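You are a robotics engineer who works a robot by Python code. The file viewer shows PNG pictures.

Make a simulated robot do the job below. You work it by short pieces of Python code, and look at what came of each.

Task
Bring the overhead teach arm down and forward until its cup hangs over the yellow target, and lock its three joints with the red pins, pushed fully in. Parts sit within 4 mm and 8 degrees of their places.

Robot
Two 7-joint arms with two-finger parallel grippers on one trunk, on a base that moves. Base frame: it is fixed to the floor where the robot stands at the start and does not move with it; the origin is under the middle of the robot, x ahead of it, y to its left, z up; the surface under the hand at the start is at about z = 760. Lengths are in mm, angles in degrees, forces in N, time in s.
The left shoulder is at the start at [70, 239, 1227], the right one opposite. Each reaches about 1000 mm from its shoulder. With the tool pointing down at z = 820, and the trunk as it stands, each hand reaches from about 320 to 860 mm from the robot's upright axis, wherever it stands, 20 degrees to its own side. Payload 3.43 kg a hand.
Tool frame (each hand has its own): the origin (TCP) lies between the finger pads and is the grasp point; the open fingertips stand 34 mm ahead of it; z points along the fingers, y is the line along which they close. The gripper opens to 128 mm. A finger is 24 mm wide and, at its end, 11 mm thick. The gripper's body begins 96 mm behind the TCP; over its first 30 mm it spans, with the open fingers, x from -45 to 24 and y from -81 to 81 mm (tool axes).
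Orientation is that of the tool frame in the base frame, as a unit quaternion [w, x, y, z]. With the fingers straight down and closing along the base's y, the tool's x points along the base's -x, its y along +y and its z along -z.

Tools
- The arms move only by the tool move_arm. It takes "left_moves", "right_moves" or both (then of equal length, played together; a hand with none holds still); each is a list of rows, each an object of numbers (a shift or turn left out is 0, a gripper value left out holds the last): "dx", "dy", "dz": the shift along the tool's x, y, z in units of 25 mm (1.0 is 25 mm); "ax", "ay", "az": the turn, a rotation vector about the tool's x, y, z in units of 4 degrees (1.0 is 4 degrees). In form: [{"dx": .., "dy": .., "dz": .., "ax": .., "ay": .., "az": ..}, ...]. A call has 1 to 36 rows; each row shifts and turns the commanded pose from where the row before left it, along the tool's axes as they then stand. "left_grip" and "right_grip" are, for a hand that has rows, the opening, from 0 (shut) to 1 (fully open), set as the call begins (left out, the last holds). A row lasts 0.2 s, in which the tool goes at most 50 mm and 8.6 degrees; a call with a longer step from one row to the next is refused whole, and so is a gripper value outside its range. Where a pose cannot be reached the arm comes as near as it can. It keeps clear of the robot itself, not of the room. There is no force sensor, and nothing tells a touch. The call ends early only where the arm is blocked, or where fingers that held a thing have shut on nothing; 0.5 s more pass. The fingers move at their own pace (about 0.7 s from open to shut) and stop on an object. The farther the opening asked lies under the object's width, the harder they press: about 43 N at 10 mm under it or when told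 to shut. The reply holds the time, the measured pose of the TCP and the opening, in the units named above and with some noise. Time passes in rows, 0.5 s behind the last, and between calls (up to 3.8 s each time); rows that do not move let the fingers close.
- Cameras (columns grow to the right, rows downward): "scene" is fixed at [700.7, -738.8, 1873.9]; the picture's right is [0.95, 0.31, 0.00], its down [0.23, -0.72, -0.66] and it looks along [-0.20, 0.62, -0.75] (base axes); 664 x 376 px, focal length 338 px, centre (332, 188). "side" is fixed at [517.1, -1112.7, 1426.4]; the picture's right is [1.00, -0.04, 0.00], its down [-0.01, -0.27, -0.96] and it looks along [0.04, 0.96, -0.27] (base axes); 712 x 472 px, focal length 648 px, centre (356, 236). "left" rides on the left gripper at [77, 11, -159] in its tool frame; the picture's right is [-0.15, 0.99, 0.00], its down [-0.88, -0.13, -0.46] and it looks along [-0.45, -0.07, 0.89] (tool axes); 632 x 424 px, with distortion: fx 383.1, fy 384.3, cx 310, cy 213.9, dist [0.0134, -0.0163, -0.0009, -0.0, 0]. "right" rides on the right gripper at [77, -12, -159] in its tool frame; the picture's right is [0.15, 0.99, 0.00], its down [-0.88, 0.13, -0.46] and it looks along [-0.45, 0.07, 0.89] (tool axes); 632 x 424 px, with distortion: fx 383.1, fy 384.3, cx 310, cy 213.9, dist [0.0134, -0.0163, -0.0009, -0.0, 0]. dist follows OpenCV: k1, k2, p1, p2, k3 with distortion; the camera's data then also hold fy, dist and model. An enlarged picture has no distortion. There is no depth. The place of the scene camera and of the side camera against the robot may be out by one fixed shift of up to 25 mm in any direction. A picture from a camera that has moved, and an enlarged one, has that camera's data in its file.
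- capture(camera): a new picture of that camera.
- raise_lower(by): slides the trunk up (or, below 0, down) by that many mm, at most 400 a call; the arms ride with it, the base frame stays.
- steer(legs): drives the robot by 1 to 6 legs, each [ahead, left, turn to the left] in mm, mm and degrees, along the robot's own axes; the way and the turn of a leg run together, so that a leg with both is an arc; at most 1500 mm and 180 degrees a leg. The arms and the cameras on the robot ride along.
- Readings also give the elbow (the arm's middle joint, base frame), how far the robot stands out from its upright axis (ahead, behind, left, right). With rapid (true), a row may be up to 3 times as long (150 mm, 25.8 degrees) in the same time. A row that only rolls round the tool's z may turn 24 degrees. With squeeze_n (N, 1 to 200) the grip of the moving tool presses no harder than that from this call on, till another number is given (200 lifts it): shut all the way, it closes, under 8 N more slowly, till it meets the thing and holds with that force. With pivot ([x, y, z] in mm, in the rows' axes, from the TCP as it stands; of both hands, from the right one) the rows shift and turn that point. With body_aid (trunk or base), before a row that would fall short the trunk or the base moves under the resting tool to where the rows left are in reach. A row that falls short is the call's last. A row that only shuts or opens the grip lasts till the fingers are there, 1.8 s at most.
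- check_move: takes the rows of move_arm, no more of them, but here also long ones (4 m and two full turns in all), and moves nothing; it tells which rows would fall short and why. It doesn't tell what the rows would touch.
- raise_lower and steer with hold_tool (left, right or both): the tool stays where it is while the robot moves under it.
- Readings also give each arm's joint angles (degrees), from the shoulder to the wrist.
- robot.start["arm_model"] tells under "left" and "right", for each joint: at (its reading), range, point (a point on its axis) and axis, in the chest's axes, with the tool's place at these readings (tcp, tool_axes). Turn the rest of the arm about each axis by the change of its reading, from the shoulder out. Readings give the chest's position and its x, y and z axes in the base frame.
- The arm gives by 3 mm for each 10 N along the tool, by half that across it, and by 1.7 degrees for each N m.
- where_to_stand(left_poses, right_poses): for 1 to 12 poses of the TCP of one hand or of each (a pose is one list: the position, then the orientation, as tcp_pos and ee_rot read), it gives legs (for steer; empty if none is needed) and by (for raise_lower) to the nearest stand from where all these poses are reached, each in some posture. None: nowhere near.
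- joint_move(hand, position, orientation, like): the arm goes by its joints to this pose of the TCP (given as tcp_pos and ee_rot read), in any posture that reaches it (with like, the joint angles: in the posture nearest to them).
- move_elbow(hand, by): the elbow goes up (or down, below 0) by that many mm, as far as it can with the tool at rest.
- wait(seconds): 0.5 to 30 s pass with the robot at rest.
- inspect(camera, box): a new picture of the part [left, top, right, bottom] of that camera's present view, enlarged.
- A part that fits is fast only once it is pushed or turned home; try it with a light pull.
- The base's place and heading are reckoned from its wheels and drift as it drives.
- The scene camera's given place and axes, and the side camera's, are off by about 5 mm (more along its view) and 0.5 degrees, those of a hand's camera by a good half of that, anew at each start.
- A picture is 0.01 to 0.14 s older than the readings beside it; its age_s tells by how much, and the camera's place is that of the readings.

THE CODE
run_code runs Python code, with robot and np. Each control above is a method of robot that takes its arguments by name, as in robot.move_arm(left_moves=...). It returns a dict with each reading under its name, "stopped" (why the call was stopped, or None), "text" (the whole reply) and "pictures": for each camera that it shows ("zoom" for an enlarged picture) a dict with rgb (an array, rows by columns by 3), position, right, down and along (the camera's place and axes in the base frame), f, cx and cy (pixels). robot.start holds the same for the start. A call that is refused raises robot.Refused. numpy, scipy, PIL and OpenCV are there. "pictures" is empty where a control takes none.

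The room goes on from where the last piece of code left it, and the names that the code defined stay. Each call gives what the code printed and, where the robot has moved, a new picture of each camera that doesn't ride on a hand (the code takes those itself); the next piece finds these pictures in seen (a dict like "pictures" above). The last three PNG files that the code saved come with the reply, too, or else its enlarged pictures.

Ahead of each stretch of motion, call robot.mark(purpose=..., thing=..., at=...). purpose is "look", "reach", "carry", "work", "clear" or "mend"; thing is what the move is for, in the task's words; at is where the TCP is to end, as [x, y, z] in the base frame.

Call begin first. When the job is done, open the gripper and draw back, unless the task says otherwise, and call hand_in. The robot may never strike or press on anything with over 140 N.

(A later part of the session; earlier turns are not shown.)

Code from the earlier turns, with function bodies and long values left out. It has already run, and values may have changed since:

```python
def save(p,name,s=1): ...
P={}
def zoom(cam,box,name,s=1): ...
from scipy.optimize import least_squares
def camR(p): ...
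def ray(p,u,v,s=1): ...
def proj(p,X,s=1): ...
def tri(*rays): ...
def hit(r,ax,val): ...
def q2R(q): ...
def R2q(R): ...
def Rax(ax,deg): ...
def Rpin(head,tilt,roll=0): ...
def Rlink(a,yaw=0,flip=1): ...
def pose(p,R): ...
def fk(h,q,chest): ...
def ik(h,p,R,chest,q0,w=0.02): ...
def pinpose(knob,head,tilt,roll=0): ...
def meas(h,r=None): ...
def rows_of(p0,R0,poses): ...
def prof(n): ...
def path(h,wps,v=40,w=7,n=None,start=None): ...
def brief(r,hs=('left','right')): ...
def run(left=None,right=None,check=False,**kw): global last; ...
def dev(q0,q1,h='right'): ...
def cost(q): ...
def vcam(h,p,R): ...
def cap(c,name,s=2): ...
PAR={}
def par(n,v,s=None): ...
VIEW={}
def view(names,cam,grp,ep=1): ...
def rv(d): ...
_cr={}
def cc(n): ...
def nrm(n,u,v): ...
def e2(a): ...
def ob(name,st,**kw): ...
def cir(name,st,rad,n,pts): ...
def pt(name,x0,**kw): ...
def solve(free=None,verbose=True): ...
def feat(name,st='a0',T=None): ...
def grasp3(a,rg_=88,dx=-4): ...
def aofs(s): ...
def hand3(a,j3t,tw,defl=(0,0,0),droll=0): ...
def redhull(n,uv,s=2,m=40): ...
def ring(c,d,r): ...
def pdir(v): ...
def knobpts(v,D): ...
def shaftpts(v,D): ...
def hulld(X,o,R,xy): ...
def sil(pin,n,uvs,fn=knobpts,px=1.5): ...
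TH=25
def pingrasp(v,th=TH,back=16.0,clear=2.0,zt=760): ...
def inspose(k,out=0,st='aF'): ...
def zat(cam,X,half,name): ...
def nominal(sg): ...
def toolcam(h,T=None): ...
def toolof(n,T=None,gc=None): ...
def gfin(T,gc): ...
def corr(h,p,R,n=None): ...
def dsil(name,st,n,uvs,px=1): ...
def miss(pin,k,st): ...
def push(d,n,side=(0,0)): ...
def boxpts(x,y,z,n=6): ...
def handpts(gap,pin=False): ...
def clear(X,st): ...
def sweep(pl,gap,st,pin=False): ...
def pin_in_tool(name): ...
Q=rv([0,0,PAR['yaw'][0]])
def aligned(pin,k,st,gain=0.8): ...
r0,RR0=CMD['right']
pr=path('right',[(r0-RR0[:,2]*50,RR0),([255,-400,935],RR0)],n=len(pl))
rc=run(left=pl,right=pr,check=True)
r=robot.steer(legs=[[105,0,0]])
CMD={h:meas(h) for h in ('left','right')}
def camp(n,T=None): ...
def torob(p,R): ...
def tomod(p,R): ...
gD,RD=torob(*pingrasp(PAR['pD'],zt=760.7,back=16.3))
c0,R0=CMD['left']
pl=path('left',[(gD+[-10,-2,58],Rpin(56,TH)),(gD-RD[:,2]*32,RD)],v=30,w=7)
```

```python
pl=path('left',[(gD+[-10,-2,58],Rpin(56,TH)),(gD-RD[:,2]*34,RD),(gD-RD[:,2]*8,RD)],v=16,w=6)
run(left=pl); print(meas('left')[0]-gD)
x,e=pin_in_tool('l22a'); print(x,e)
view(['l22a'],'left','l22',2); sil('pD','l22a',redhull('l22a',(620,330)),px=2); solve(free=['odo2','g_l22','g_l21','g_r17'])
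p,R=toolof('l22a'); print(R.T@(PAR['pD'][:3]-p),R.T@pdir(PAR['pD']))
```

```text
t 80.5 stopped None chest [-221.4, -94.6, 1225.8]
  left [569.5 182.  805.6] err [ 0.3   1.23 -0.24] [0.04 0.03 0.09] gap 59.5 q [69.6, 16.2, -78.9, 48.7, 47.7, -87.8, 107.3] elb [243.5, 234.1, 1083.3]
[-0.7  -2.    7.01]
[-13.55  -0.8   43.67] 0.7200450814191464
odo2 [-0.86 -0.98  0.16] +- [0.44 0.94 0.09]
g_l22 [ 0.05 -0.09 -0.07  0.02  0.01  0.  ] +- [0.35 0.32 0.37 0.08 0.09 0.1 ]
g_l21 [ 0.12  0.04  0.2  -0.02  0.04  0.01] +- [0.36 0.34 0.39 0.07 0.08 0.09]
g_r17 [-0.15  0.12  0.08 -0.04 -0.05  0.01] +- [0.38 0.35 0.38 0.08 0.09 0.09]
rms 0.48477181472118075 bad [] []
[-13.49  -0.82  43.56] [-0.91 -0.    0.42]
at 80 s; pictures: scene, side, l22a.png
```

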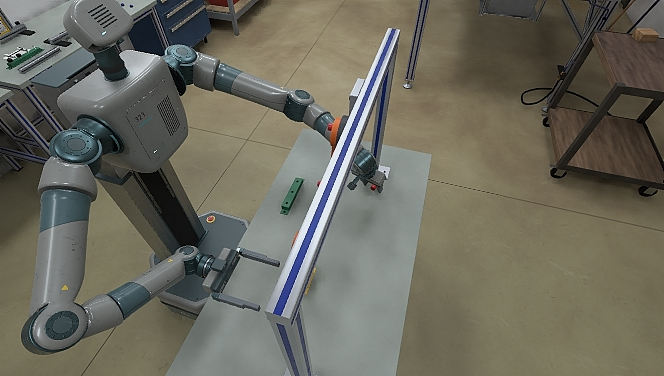

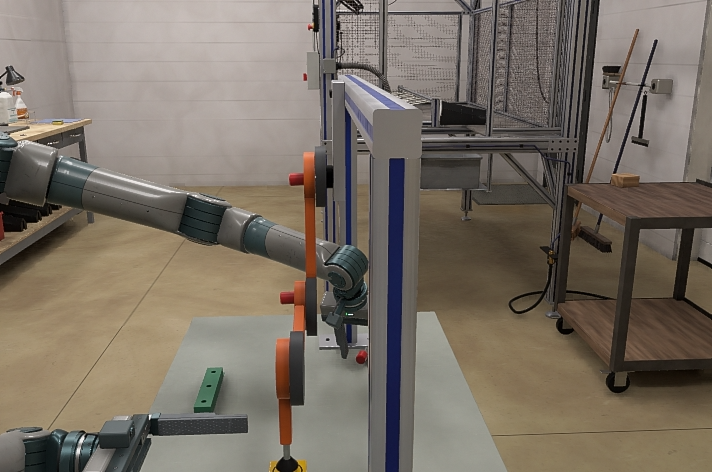

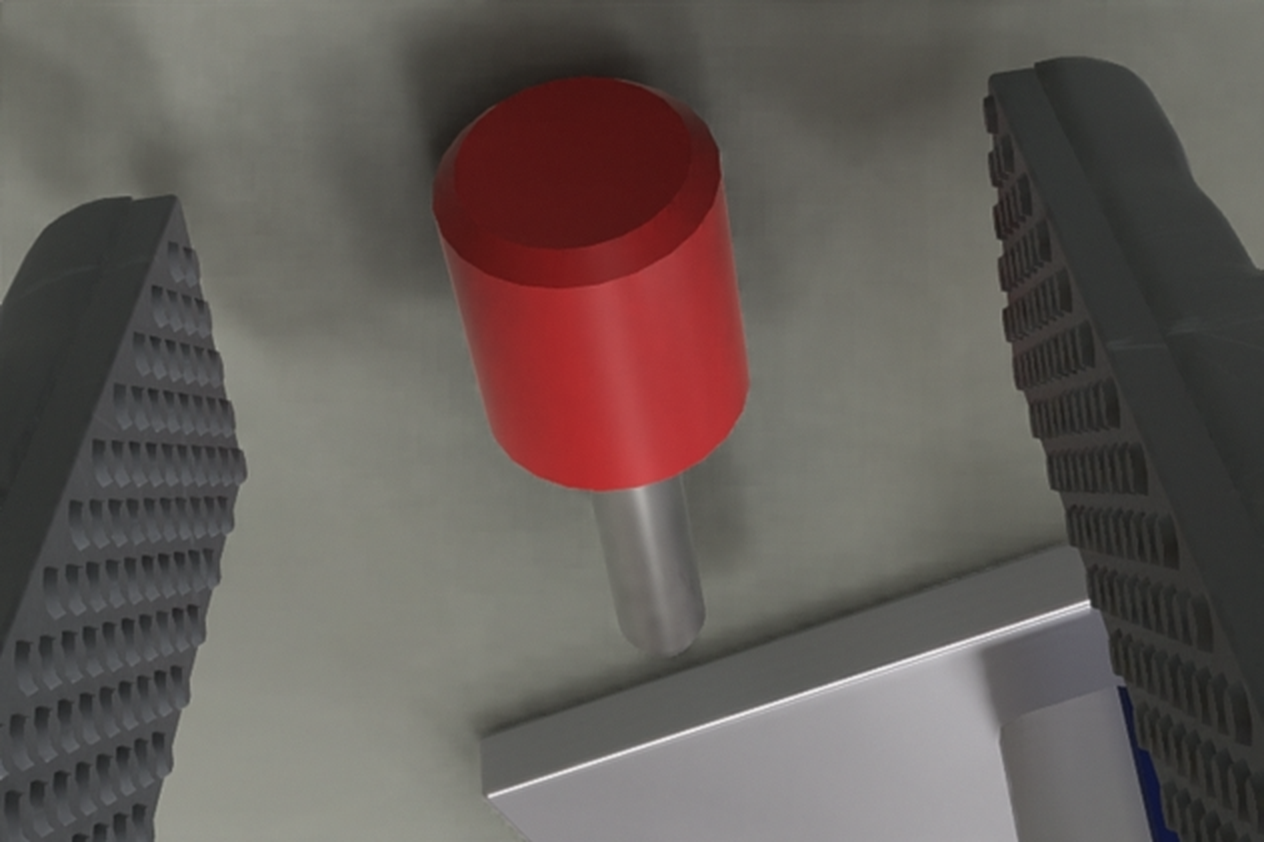

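```python
c0,R0=CMD['left']
run(left=path('left',[(c0+R0@[2.0,-0.8,6.9],R0)],n=2))
x,e=pin_in_tool('l23a'); print(x,e)
if e<2 and np.abs(x-[-15.3,0,36.5]).max()<2.3:
    run(left=[CMD['left']],left_grip=0); zoom('left',[235,140,395,260],'l24a',2)
H3=feat('H3','a16'); M=Rax(Q[:,0],-15); p,R=inspose(3,54,'a16'); p3,R3=torob(H3+M@(p-H3),M@R)
c0,R0=CMD['left']
pl=path('left',[(c0+[-8,0,50],Rpin(62,TH)),([490,175,895],Rpin(34,TH)),([345,70,985],Rpin(8,TH,-3)),([325,-120,1035],Rpin(2,TH,-10)),(p3,R3)],v=42,w=7)
sweep([tomod(*x) for x in pl],21,'a16',True); run(left=pl+[(p3+[60,1,0],R3)],check=True);
```

```text
t 81.3 stopped None chest [-221.3, -94.5, 1225.7]
  left [571.6 182.7 798.5] err [ 1.31  1.12 -0.24] [0.04 0.03 0.09] gap 59.5 q [69.2, 15.7, -78.9, 47.3, 47.4, -86.9, 106.8] elb [239.4, 231.8, 1082.2]
[-15.18  -0.19  37.17] 0.7205588624327861
t 82.0 stopped None chest [-221.4, -94.6, 1225.8]
  left [571.7 182.4 798.1] err [ 1.41  0.82 -0.64] [0.04 0.17 0.21] gap 19.8 q [69.2, 15.5, -78.9, 46.9, 47.4, -86.9, 106.7] elb [237.6, 231.2, 1084.3]
[('table', 8), ('table', 24), ('post', 41), ('post', 44), ('post', 46), ('post', 52), ('post', 60), ('post', 68), ('K1', 81), ('K2', 92), ('K2', 93), ('K2', 97), ('K2', 105), ('K2', 86), ('K2', 60), ('K2', 30), ('K2', 29), ('J2', 56), ('L2', 56), ('L2', 53), ('J3', 34), ('J3', 22), ('J3', 17), ('J3', 16)]
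25 rows: every row is in reach
at 82 s; pictures: scene, side, l23a.png, l24a.png
```

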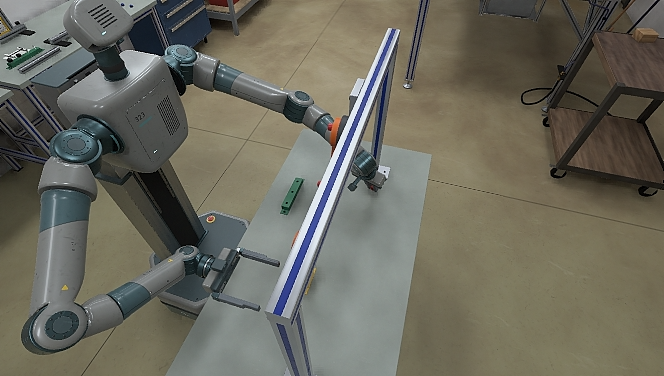

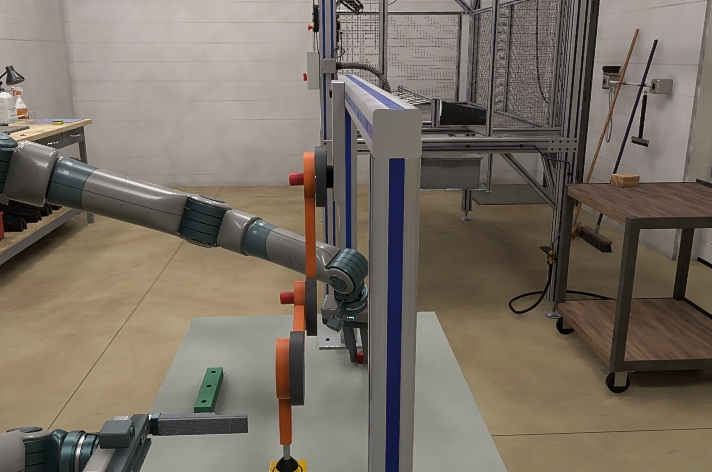

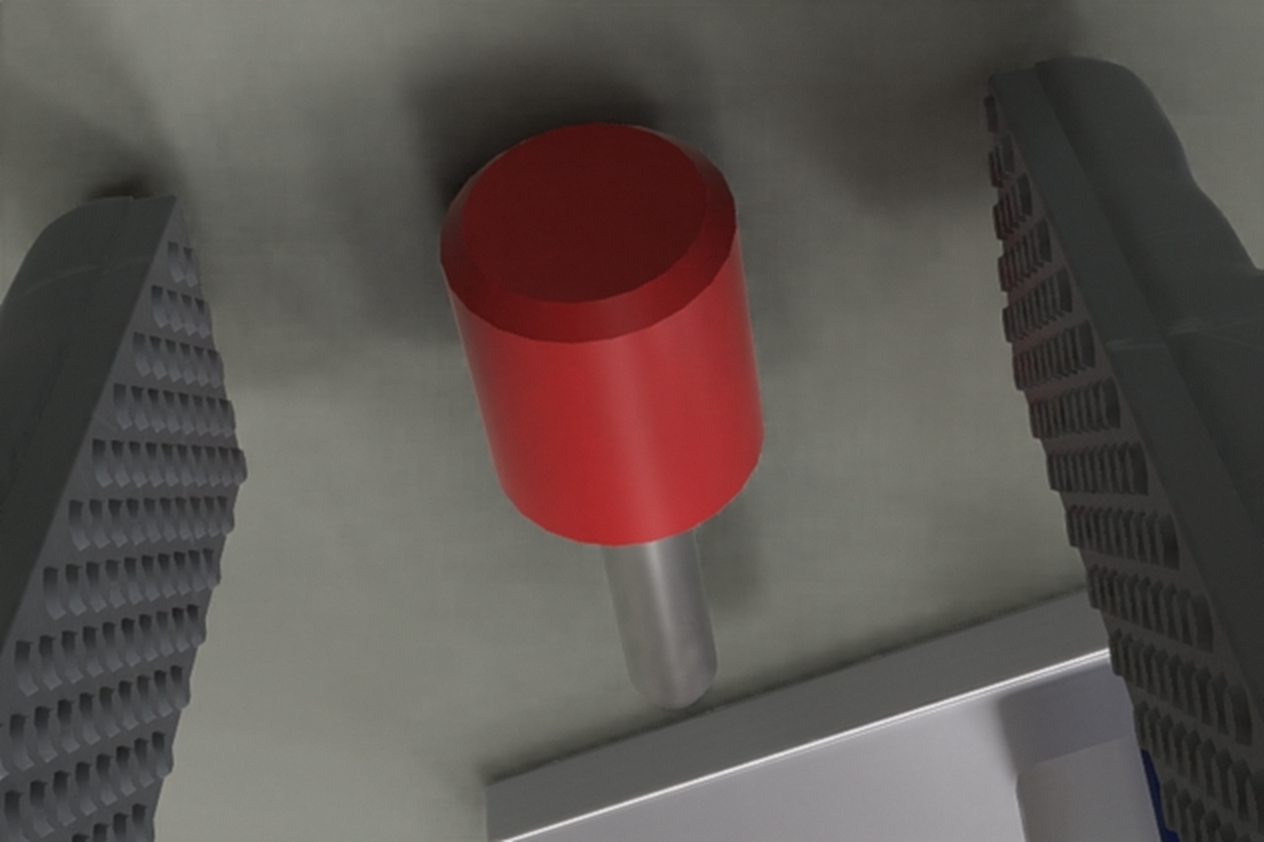

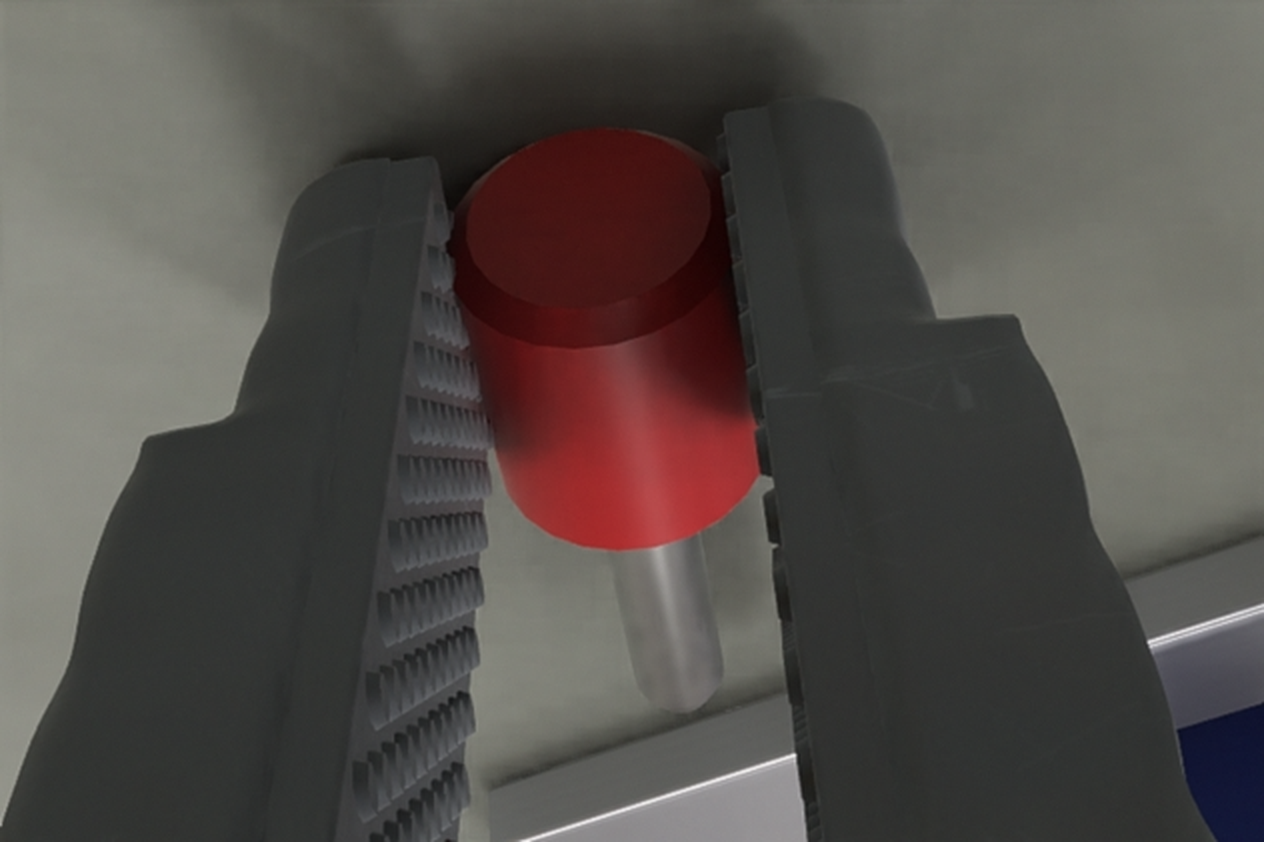

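```python
robot.mark(purpose='carry',thing='red pin to the wrist joint of the teach arm',at=[float(x) for x in p3+[54,1,0]])
pl=path('left',[(c0+[-8,0,50],Rpin(62,TH)),([490,175,895],Rpin(34,TH)),([338,70,985],Rpin(8,TH,-3)),([320,-120,1035],Rpin(2,TH,-10)),(p3,R3)],v=42,w=7)
run(left=pl)
cap('left','left25'); zoom('left',[235,170,415,310],'l25a',2); zoom('side',[200,305,335,394],'sz23',2); cap('right','right18');
```

```text
t 87.3 stopped None chest [-220.9, -94.5, 1226.5]
  left [ 348.5 -275.9 1046.7] err [-0.63  1.19  0.39] [ 0.08  0.08 -0.04] gap 19.8 q [81.9, -1.0, -76.9, 100.6, 56.8, -94.0, 99.7] elb [266.4, 107.7, 1172.2]
at 87 s; pictures: scene, side, l25a.png, sz23.png, right18.png
```

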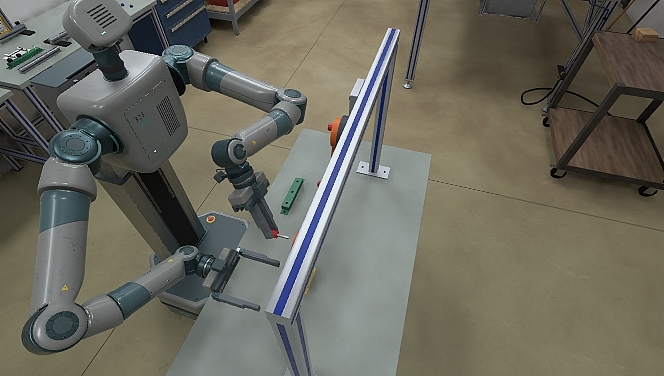

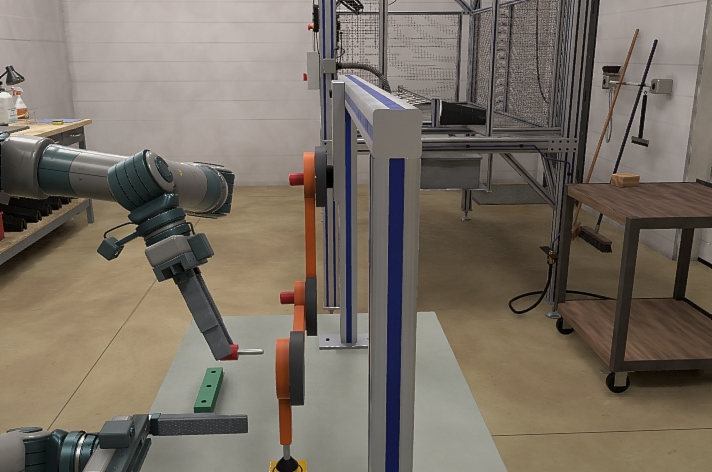

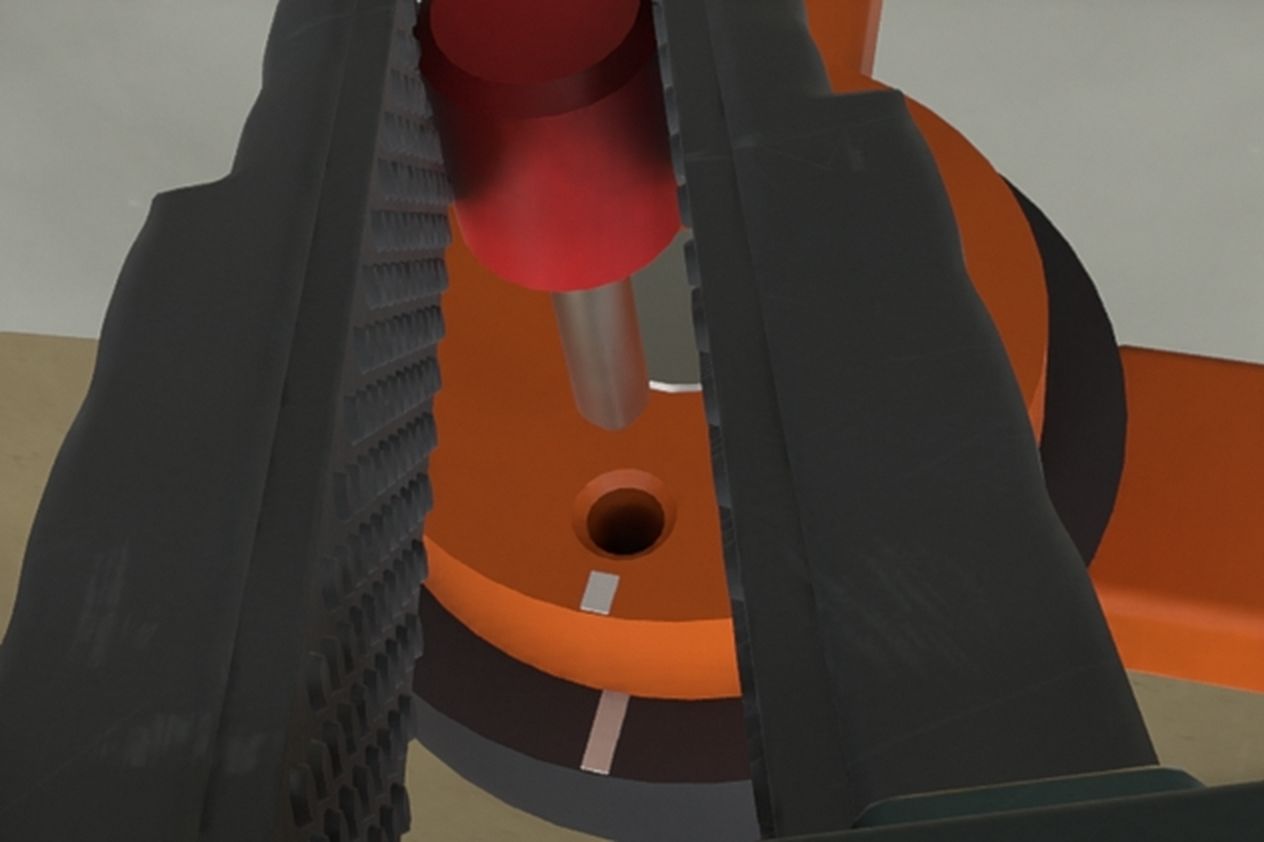

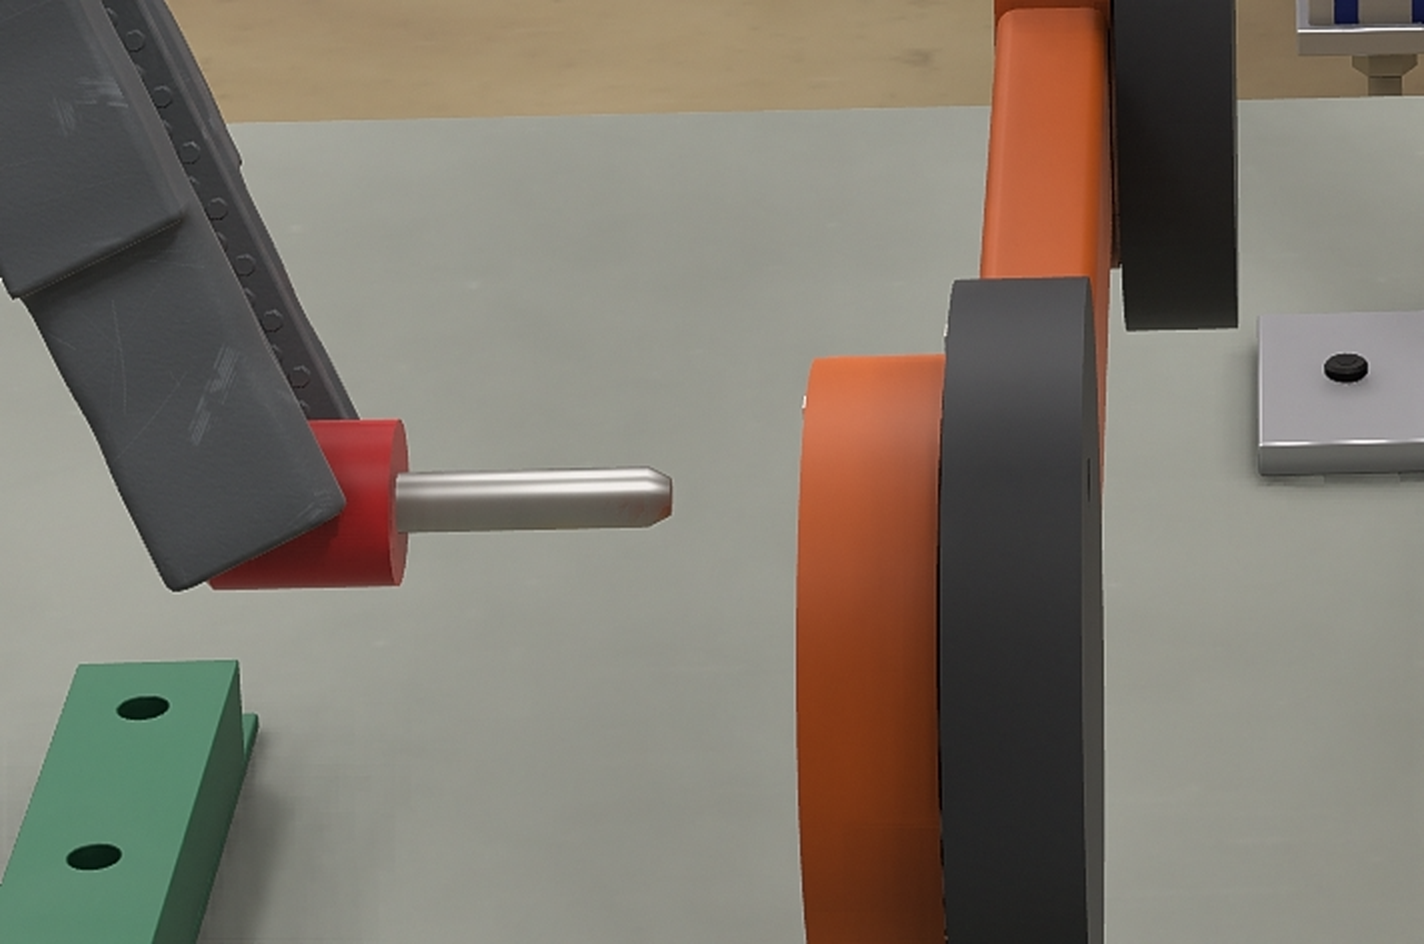

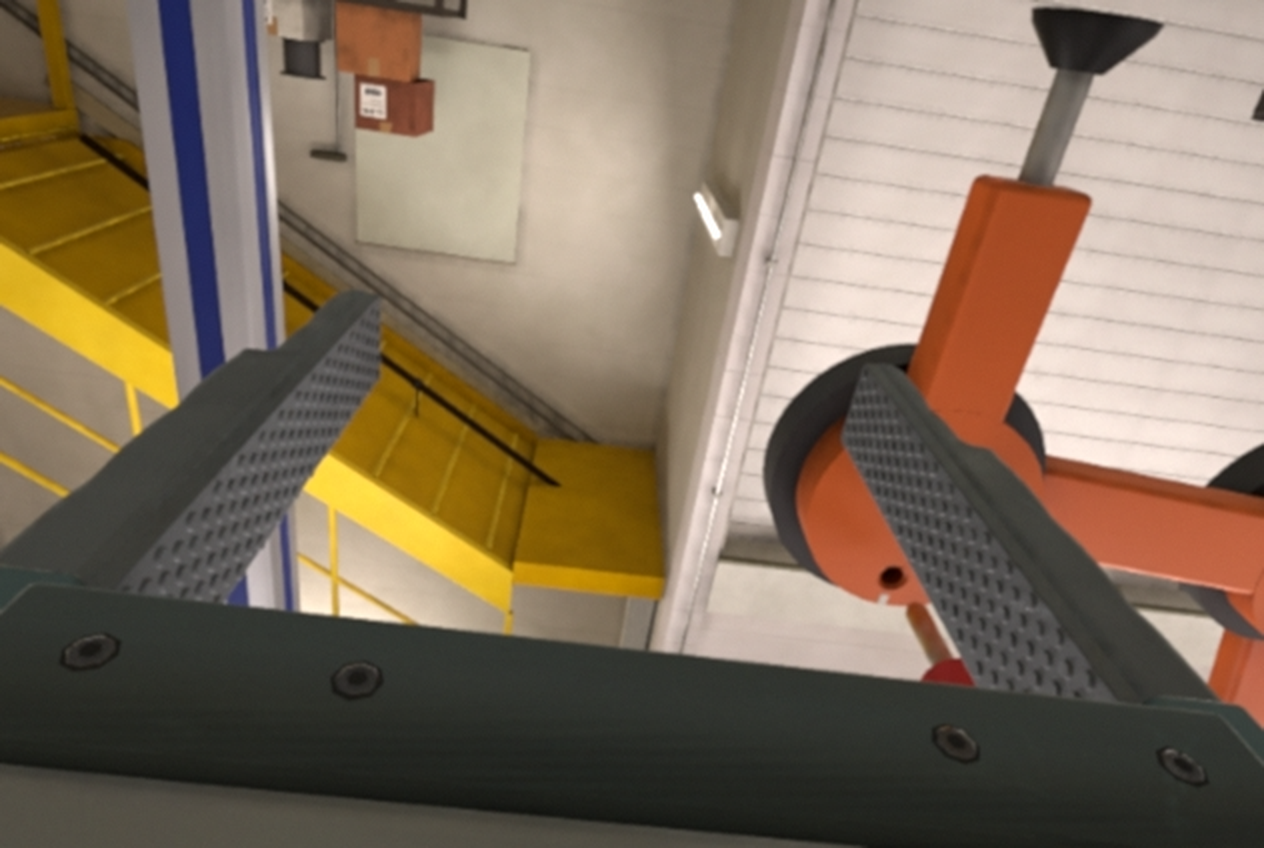

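```python
view(['left25','l25a'],'left','l25',2); view(['sz23'],'side','s',0)
ob('H3','a16',l25a=(625,514)); ob('M3','a16',l25a=(599,592)); ob('S3','a16',l25a=(594,771))
cir('J3','a16','Ro','l25a',[(430,537),(520,595),(650,620),(725,618),(1047,300),(1010,188),(930,110)]); cir('G3','a16','Rg','l25a',[(420,695),(520,754),(700,783),(1126,420),(1080,262)])
dsil('J3','a16','sz23',[(880,357),(796,720)]); dsil('G3','a16','sz23',[(1020,279)]); dsil('G2','a16','sz23',[(1180,329)]); ob('b1',None,sz23=(1346,364,2)); ob('k3',None,sz23=(143,708)); ob('k2',None,sz23=(94,857))
par('q4',[378,-283,1020,1,0],[50,50,50,1,3])
sil('q4','sz23',[(320,421),(395,419),(409,505),(395,585),(225,589)],knobpts,1); sil('q4','sz23',[(405,473),(520,470),(645,466),(672,497),(645,527),(520,530),(405,533)],shaftpts,1)
sil('q4','l25a',[(467,246),(492,271),(530,287),(575,291),(625,279),(660,254),(680,228)],knobpts,1.5); sil('q4','l25a',[(552,296),(565,355),(578,410),(615,431),(650,396),(641,337),(631,281)],shaftpts,1.5)
solve(verbose=['J1','yaw','a16','lock','q4','g_l25','odo2','tgt']); miss('q4',3,'a16'); print(np.diff(PAR['a16']),feat('U3','a16')-PAR['tgt'])
p,R=toolof('l25a'); print(R.T@(PAR['q4'][:3]-p),R.T@pdir(PAR['q4']))
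```

```text
J1 [ 464.64  -20.46 1219.92] +- [0.38 0.3  0.4 ]
yaw [1.14] +- [0.06]
lock [-104.98  -69.97   84.73] +- [0.49 0.37 0.28]
tgt [ 440.86 -276.78  822.64] +- [0.52 0.42 0.46]
odo2 [-1.33 -0.43  0.06] +- [0.44 1.03 0.1 ]
a16 [-105.53 -175.4   -89.91] +- [0.17 0.08 0.17]
g_l25 [-0.11 -0.29 -0.1   0.08 -0.02 -0.01] +- [0.37 0.38 0.38 0.09 0.09 0.1 ]
q4 [ 377.67 -281.96 1019.66    1.12   -0.14] +- [0.47 0.61 0.47 0.38 0.29]
rms 0.4732619328375784 bad [] []
tip-hole [-18.41   1.01  -1.18] knobface-hole [-54.41   1.02  -1.1 ] yaw err -0.016492271010045023 pitch -0.1363095424551339
[-69.88  85.49] [ 0.67 -2.04  9.62]
[-15.71   0.18  37.69] [-0.91  0.    0.42]
at 87 s; pictures: none, as the robot has not moved
```

```python
Q=rv([0,0,PAR['yaw'][0]-PAR['odo2'][2]]); c0,R0=CMD['left']
at=lambda d:(c0+Q@[18.4+d,-0.85,1.15],R0)
robot.mark(purpose='work',thing='red pin: push it fully into the wrist joint',at=[float(x) for x in at(36)[0]])
e0=meas('left')[0]-CMD['left'][0]
run(left=path('left',[at(-6),at(6)],v=6.5)); e=meas('left')[0]-CMD['left'][0]-e0; print(e)
if e[0]>-2.2:
    run(left=path('left',[at(27)],v=6.5)); e=meas('left')[0]-CMD['left'][0]-e0; print(e)
    if e[0]>-2.2:
        push(14,4)
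zoom('left',[235,170,415,310],'l26a',2); zoom('side',[200,305,335,394],'sz24',2);
```

```text
t 88.7 stopped None chest [-220.8, -94.4, 1226.5]
  left [ 372.5 -276.5 1046.5] err [-1.04  0.98 -0.96] [-0.06  0.2   0.04] gap 19.8 q [82.2, -0.9, -76.4, 96.6, 56.9, -92.2, 96.1] elb [270.1, 109.5, 1178.8]
[-0.41 -0.21 -1.35]
t 90.4 stopped None chest [-221.0, -94.1, 1226.5]
  left [ 394.5 -275.5 1047.8] err [-0.04  1.59  0.34] [0.03 0.11 0.18] gap 19.8 q [82.3, -1.1, -76.1, 92.8, 56.9, -90.6, 93.0] elb [268.0, 112.4, 1175.9]
[ 0.59  0.39 -0.05]
t 91.4 stopped None chest [-224.4, -95.9, 1227.0]
  left [ 403.6 -276.2 1047.7] err [-4.93  0.63  0.24] [0.06 0.45 0.03] gap 19.8 q [82.3, -1.2, -75.8, 90.6, 57.4, -89.8, 91.1] elb [269.3, 106.1, 1178.2]
went 9.1 of 14
at 91 s; pictures: scene, side, l26a.png, sz24.png
```

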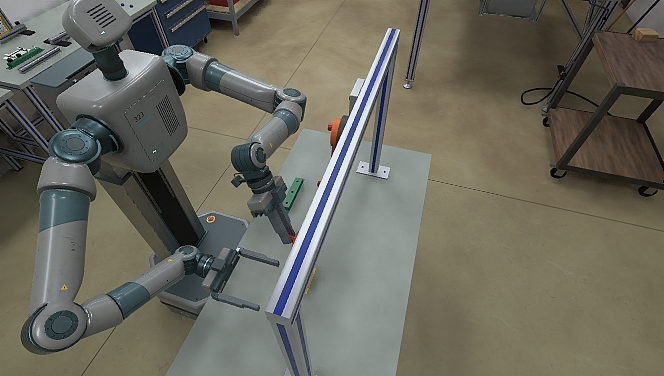

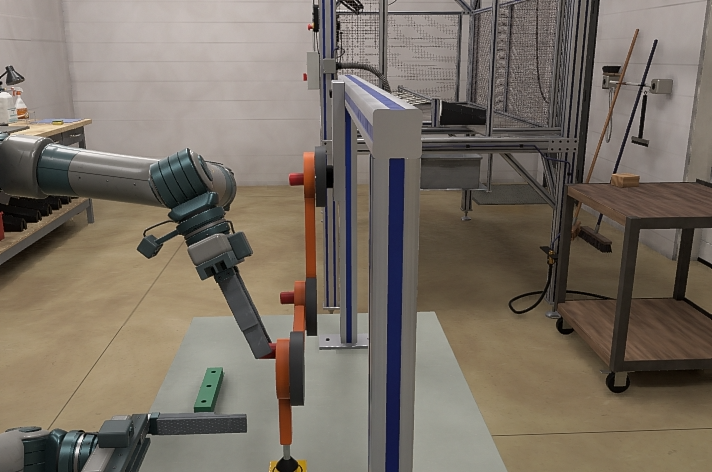

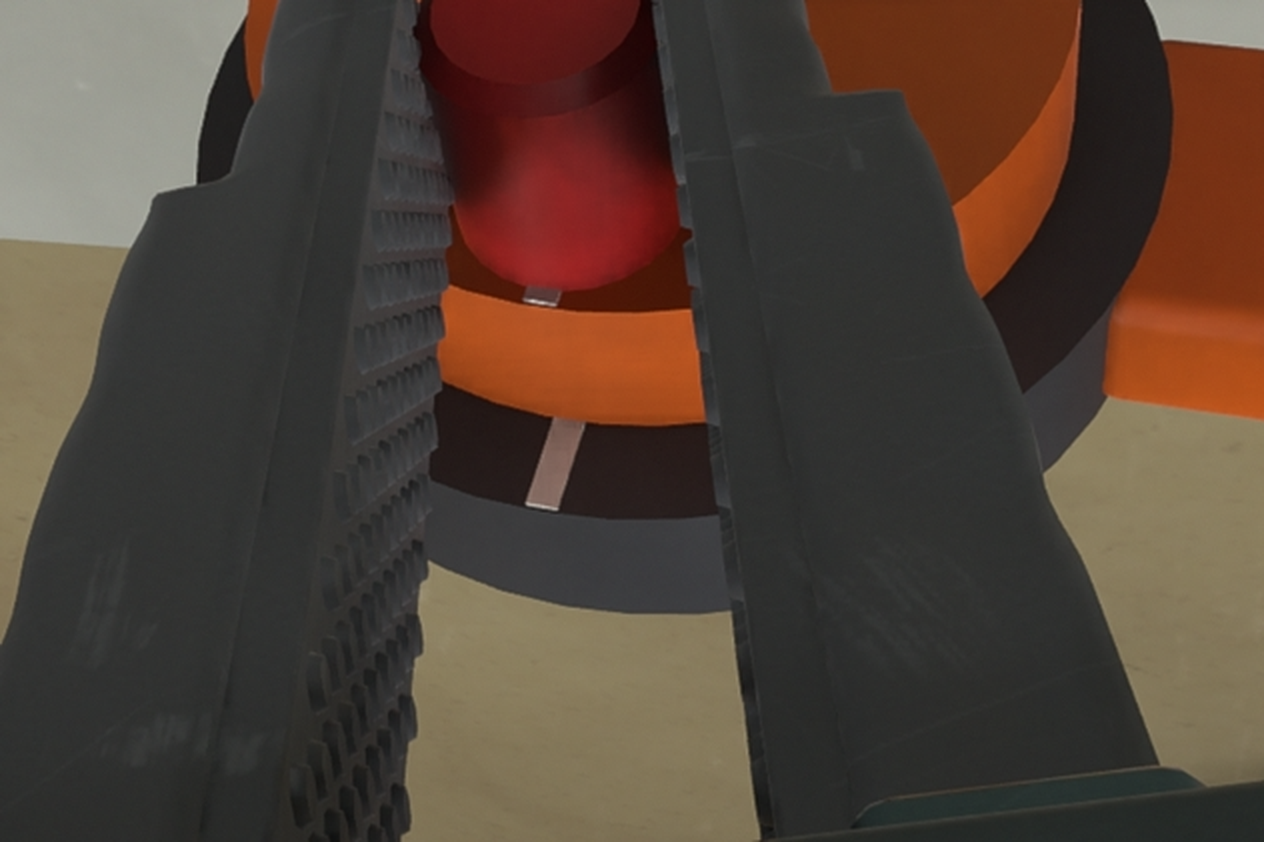

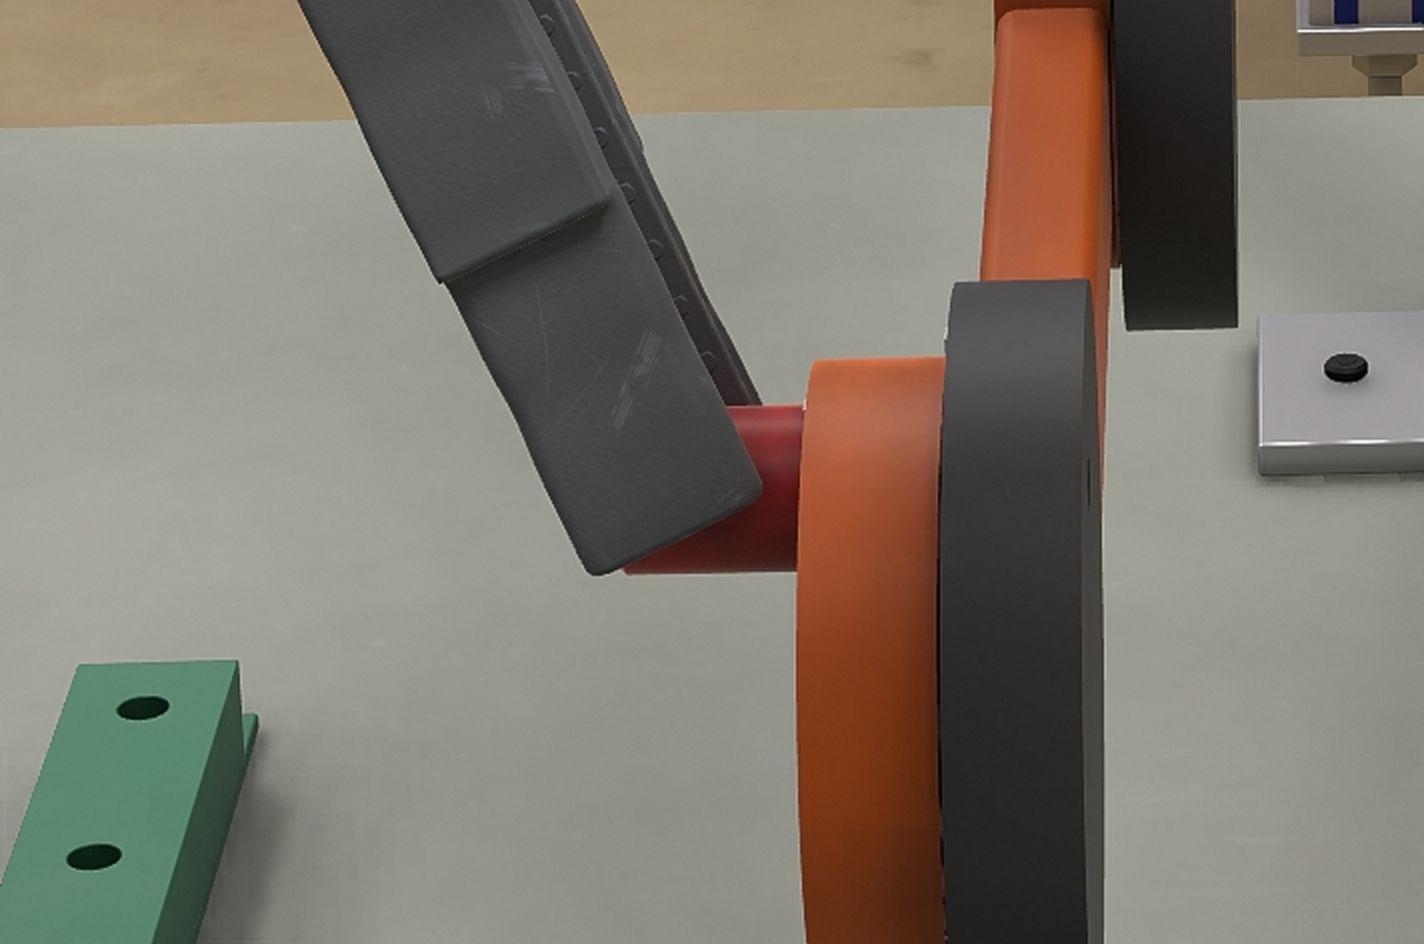

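```python
c0,R0=CMD['left']; end=c0+Q@[-125,45,50]
robot.mark(purpose='clear',thing='red pin in the wrist joint',at=[float(x) for x in end])
run(left=[(c0+Q@[-2,0,0],R0)],left_grip=0.5)
run(left=path('left',[(c0+Q@[-45,2,12],R0),(end,R0)],v=34),left_grip=1.0)
zoom('side',[200,305,335,394],'sz25',2); zoom('side',[218,260,338,339],'sz26',2); zoom('side',[228,137,348,216],'sz27',2);
```

```text
t 92.3 stopped None chest [-220.5, -94.8, 1225.7]
  left [ 405.7 -276.3 1048.2] err [-0.83  0.56  0.74] [ 0.29 -0.12  0.15] gap 63.7 q [82.4, -1.2, -75.9, 90.8, 56.8, -89.8, 91.2] elb [265.7, 108.1, 1179.0]
t 94.2 stopped None chest [-221.7, -94.8, 1223.0]
  left [ 283.9 -232.3 1097.7] err [1.19 1.89 0.24] [-0.19 -0.26  0.18] gap 127.5 q [88.6, 2.8, -75.1, 115.3, 65.4, -99.6, 111.0] elb [273.4, 138.6, 1219.2]
at 94 s; pictures: scene, side, sz25.png, sz26.png, sz27.png
```

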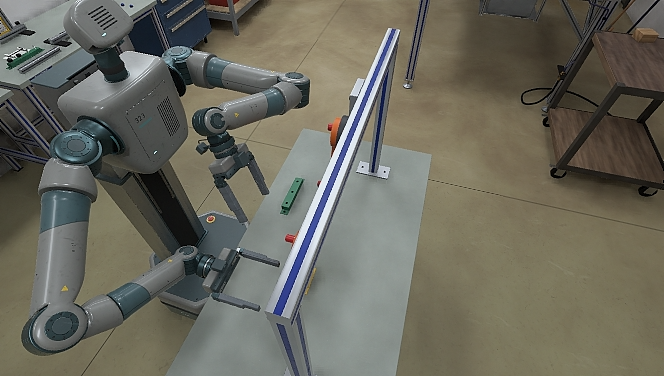

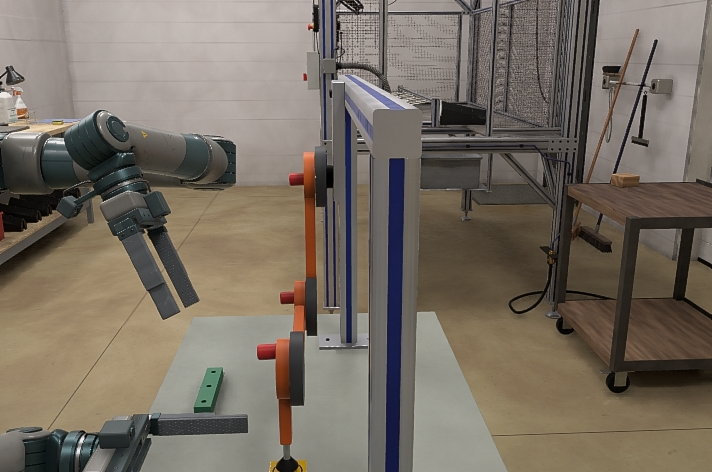

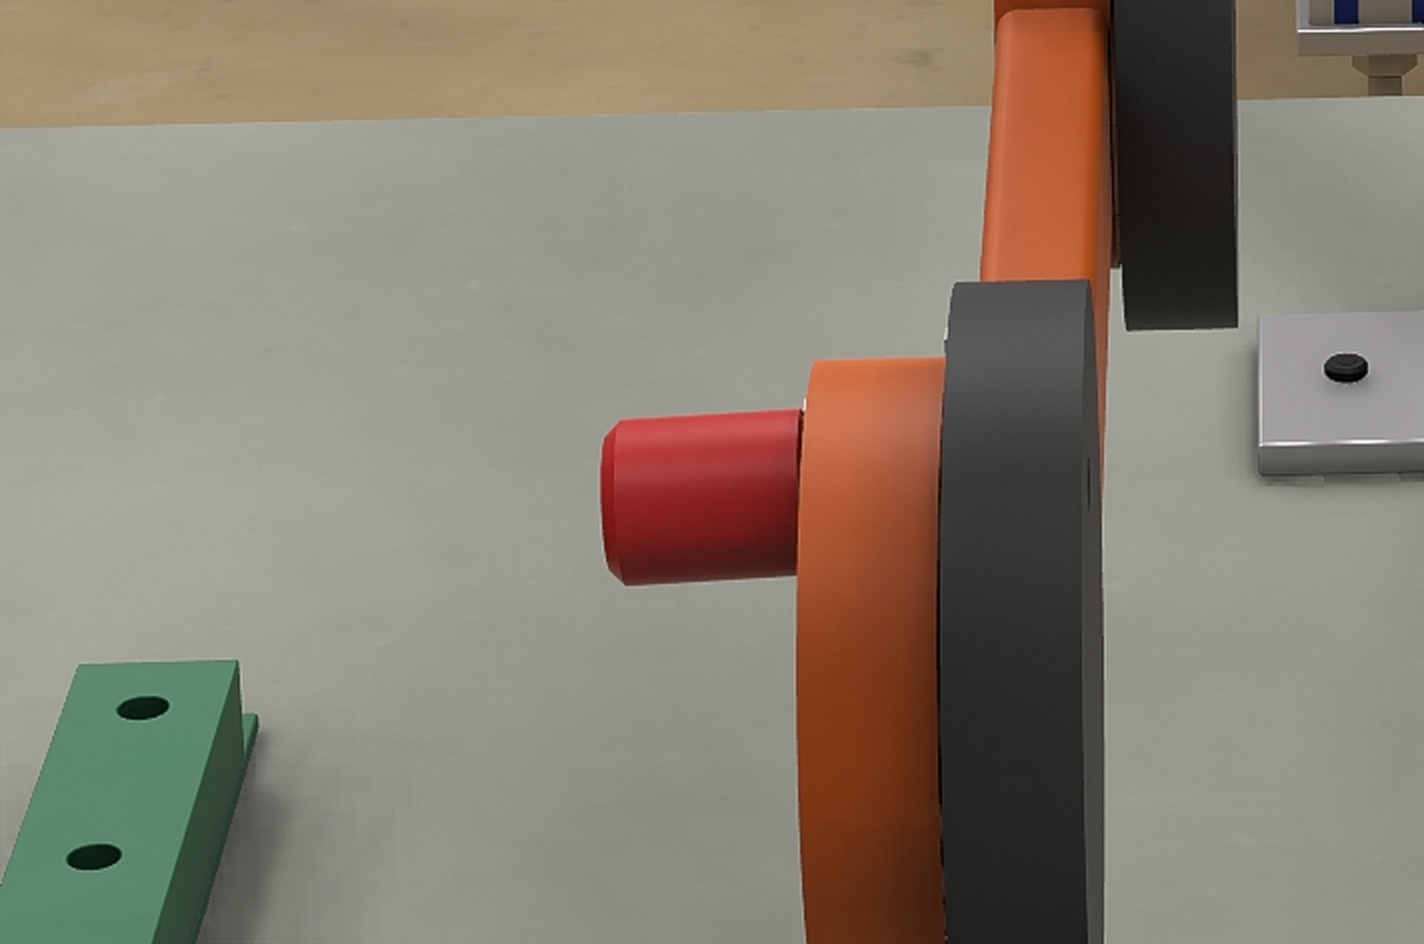

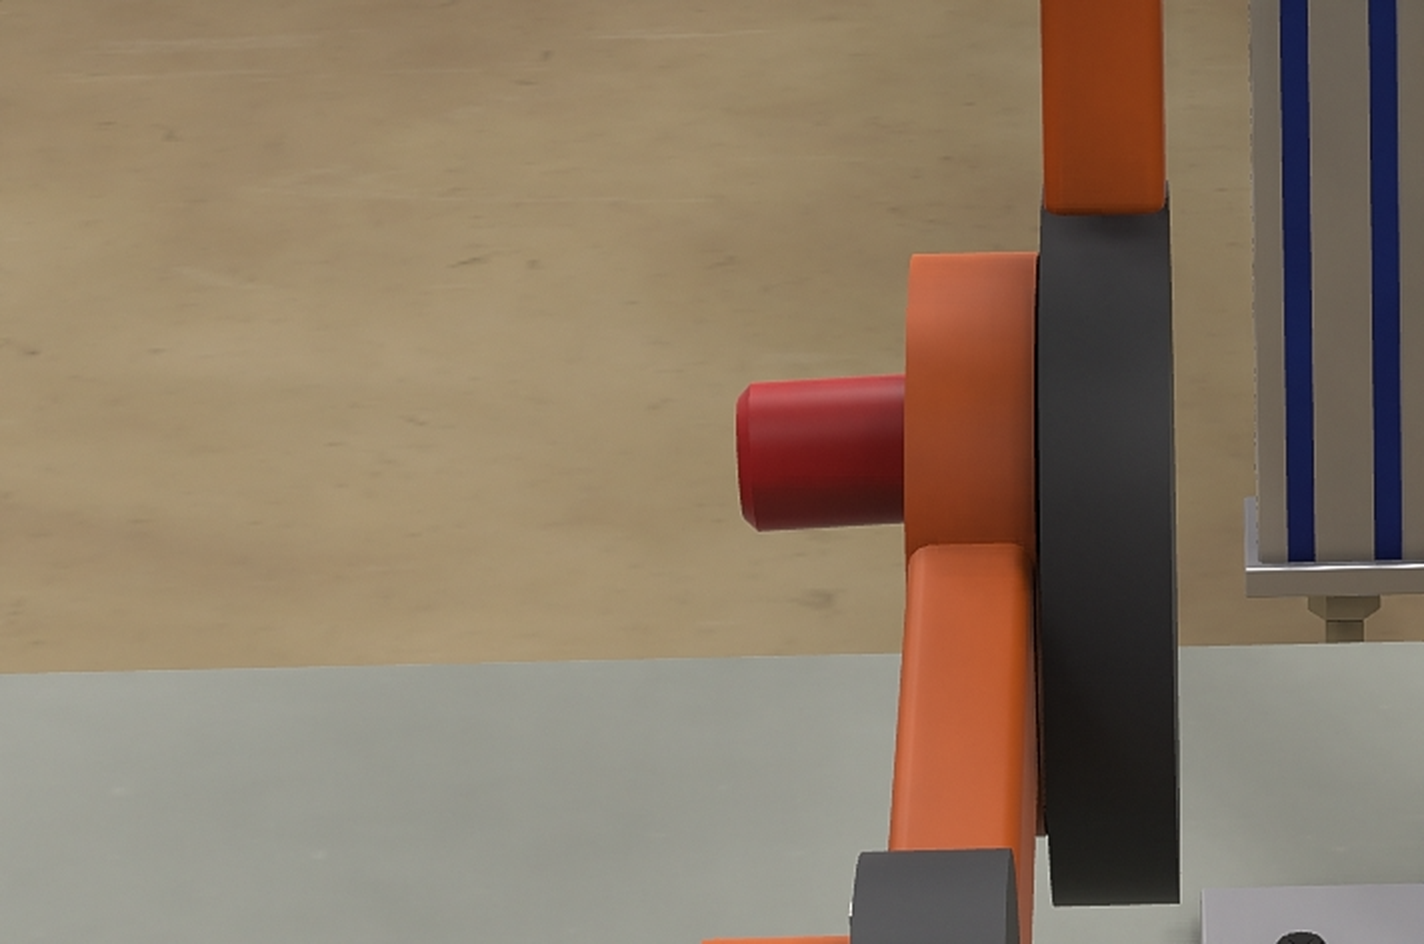

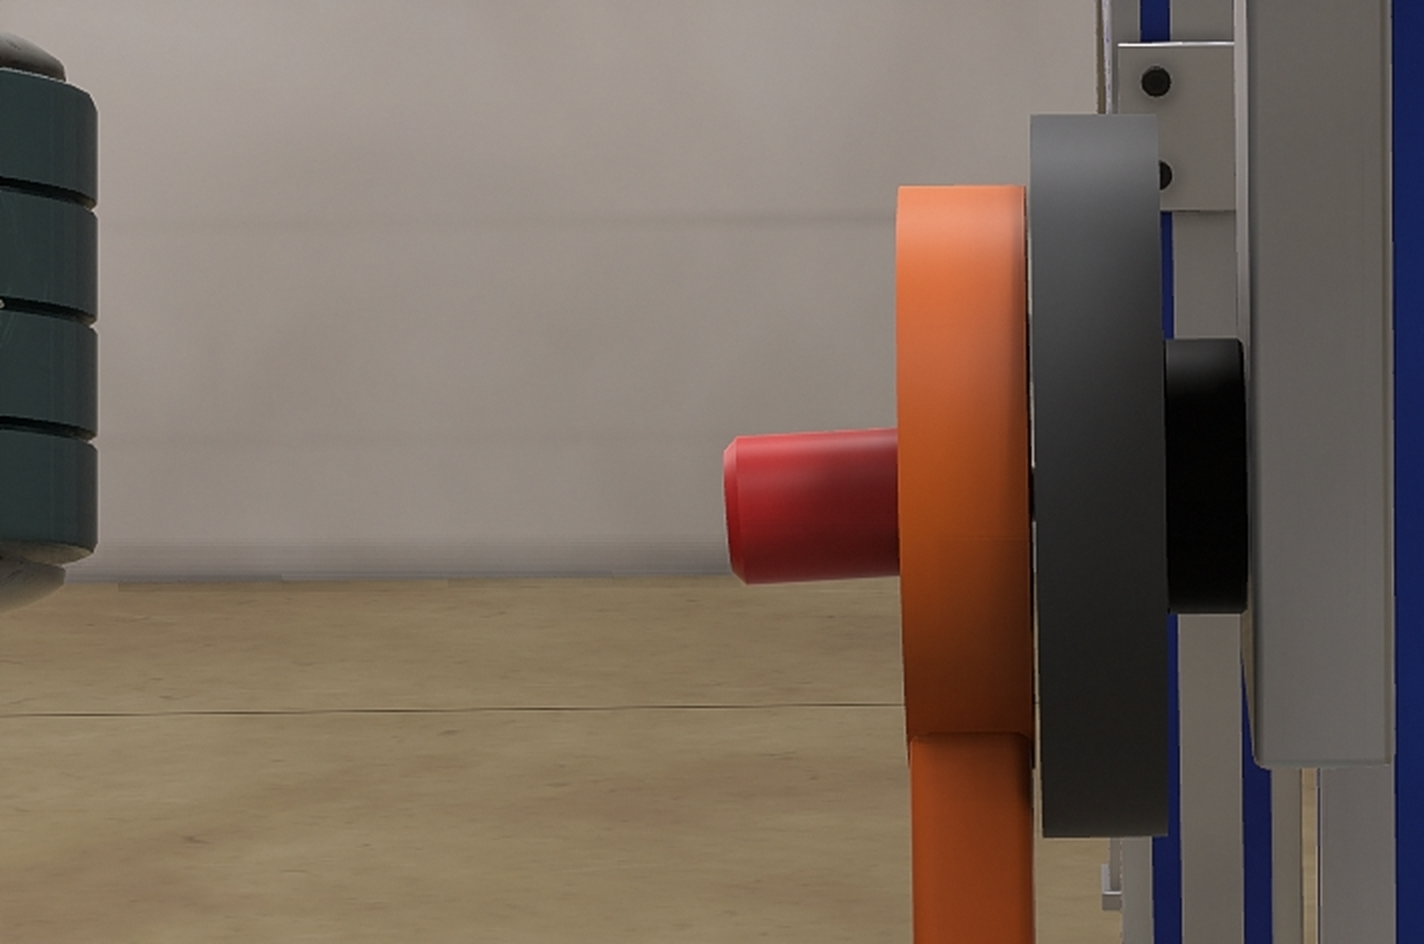

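```python
view(['sz25','sz26','sz27'],'side','s',0)
Qm=rv([0,0,PAR['yaw'][0]])
for k,n,uv in ((3,'sz25',(700,500)),(2,'sz26',(820,450)),(1,'sz27',(810,505))):
    H=feat('H%d'%k,'a16'); u=redhull(n,uv,m=80); u=u[u[:,0]<u[:,0].max()-25]
    d=np.array([nrm(n,*x) for x in u]); xy=d[:,:2]/d[:,2:]
    s=least_squares(lambda x:hulld(knobpts(np.r_[H+Qm@[x[0],0,x[1]],PAR['yaw'][0],x[2]],PAR['D']),*camp(n),xy)*P[n]['f'],[0,0,0],loss='soft_l1')
    print('pin',k,'axial, z, tilt',s.x,np.sqrt((s.fun**2).mean()))
cap('left','left27'); zat('left',PAR['tgt']+[0,0,8],60,'l27a'); cap('right','right19');
for h in ('left','right'):
    p,R=tomod(*meas(h)); print(h,clear(p+handpts(128)@R.T,'a16'))
```

```text
pin 3 axial, z, tilt [-0.58 -0.25  2.59] 0.7260831111437406
pin 2 axial, z, tilt [-0.38 -0.16  2.54] 0.6107067074146182
pin 1 axial, z, tilt [-0.57 -0.6   2.66] 0.6219795476127562
left ('J3', 136)
right ('J3', 42)
at 94 s; pictures: left27.png, l27a.png, right19.png
```

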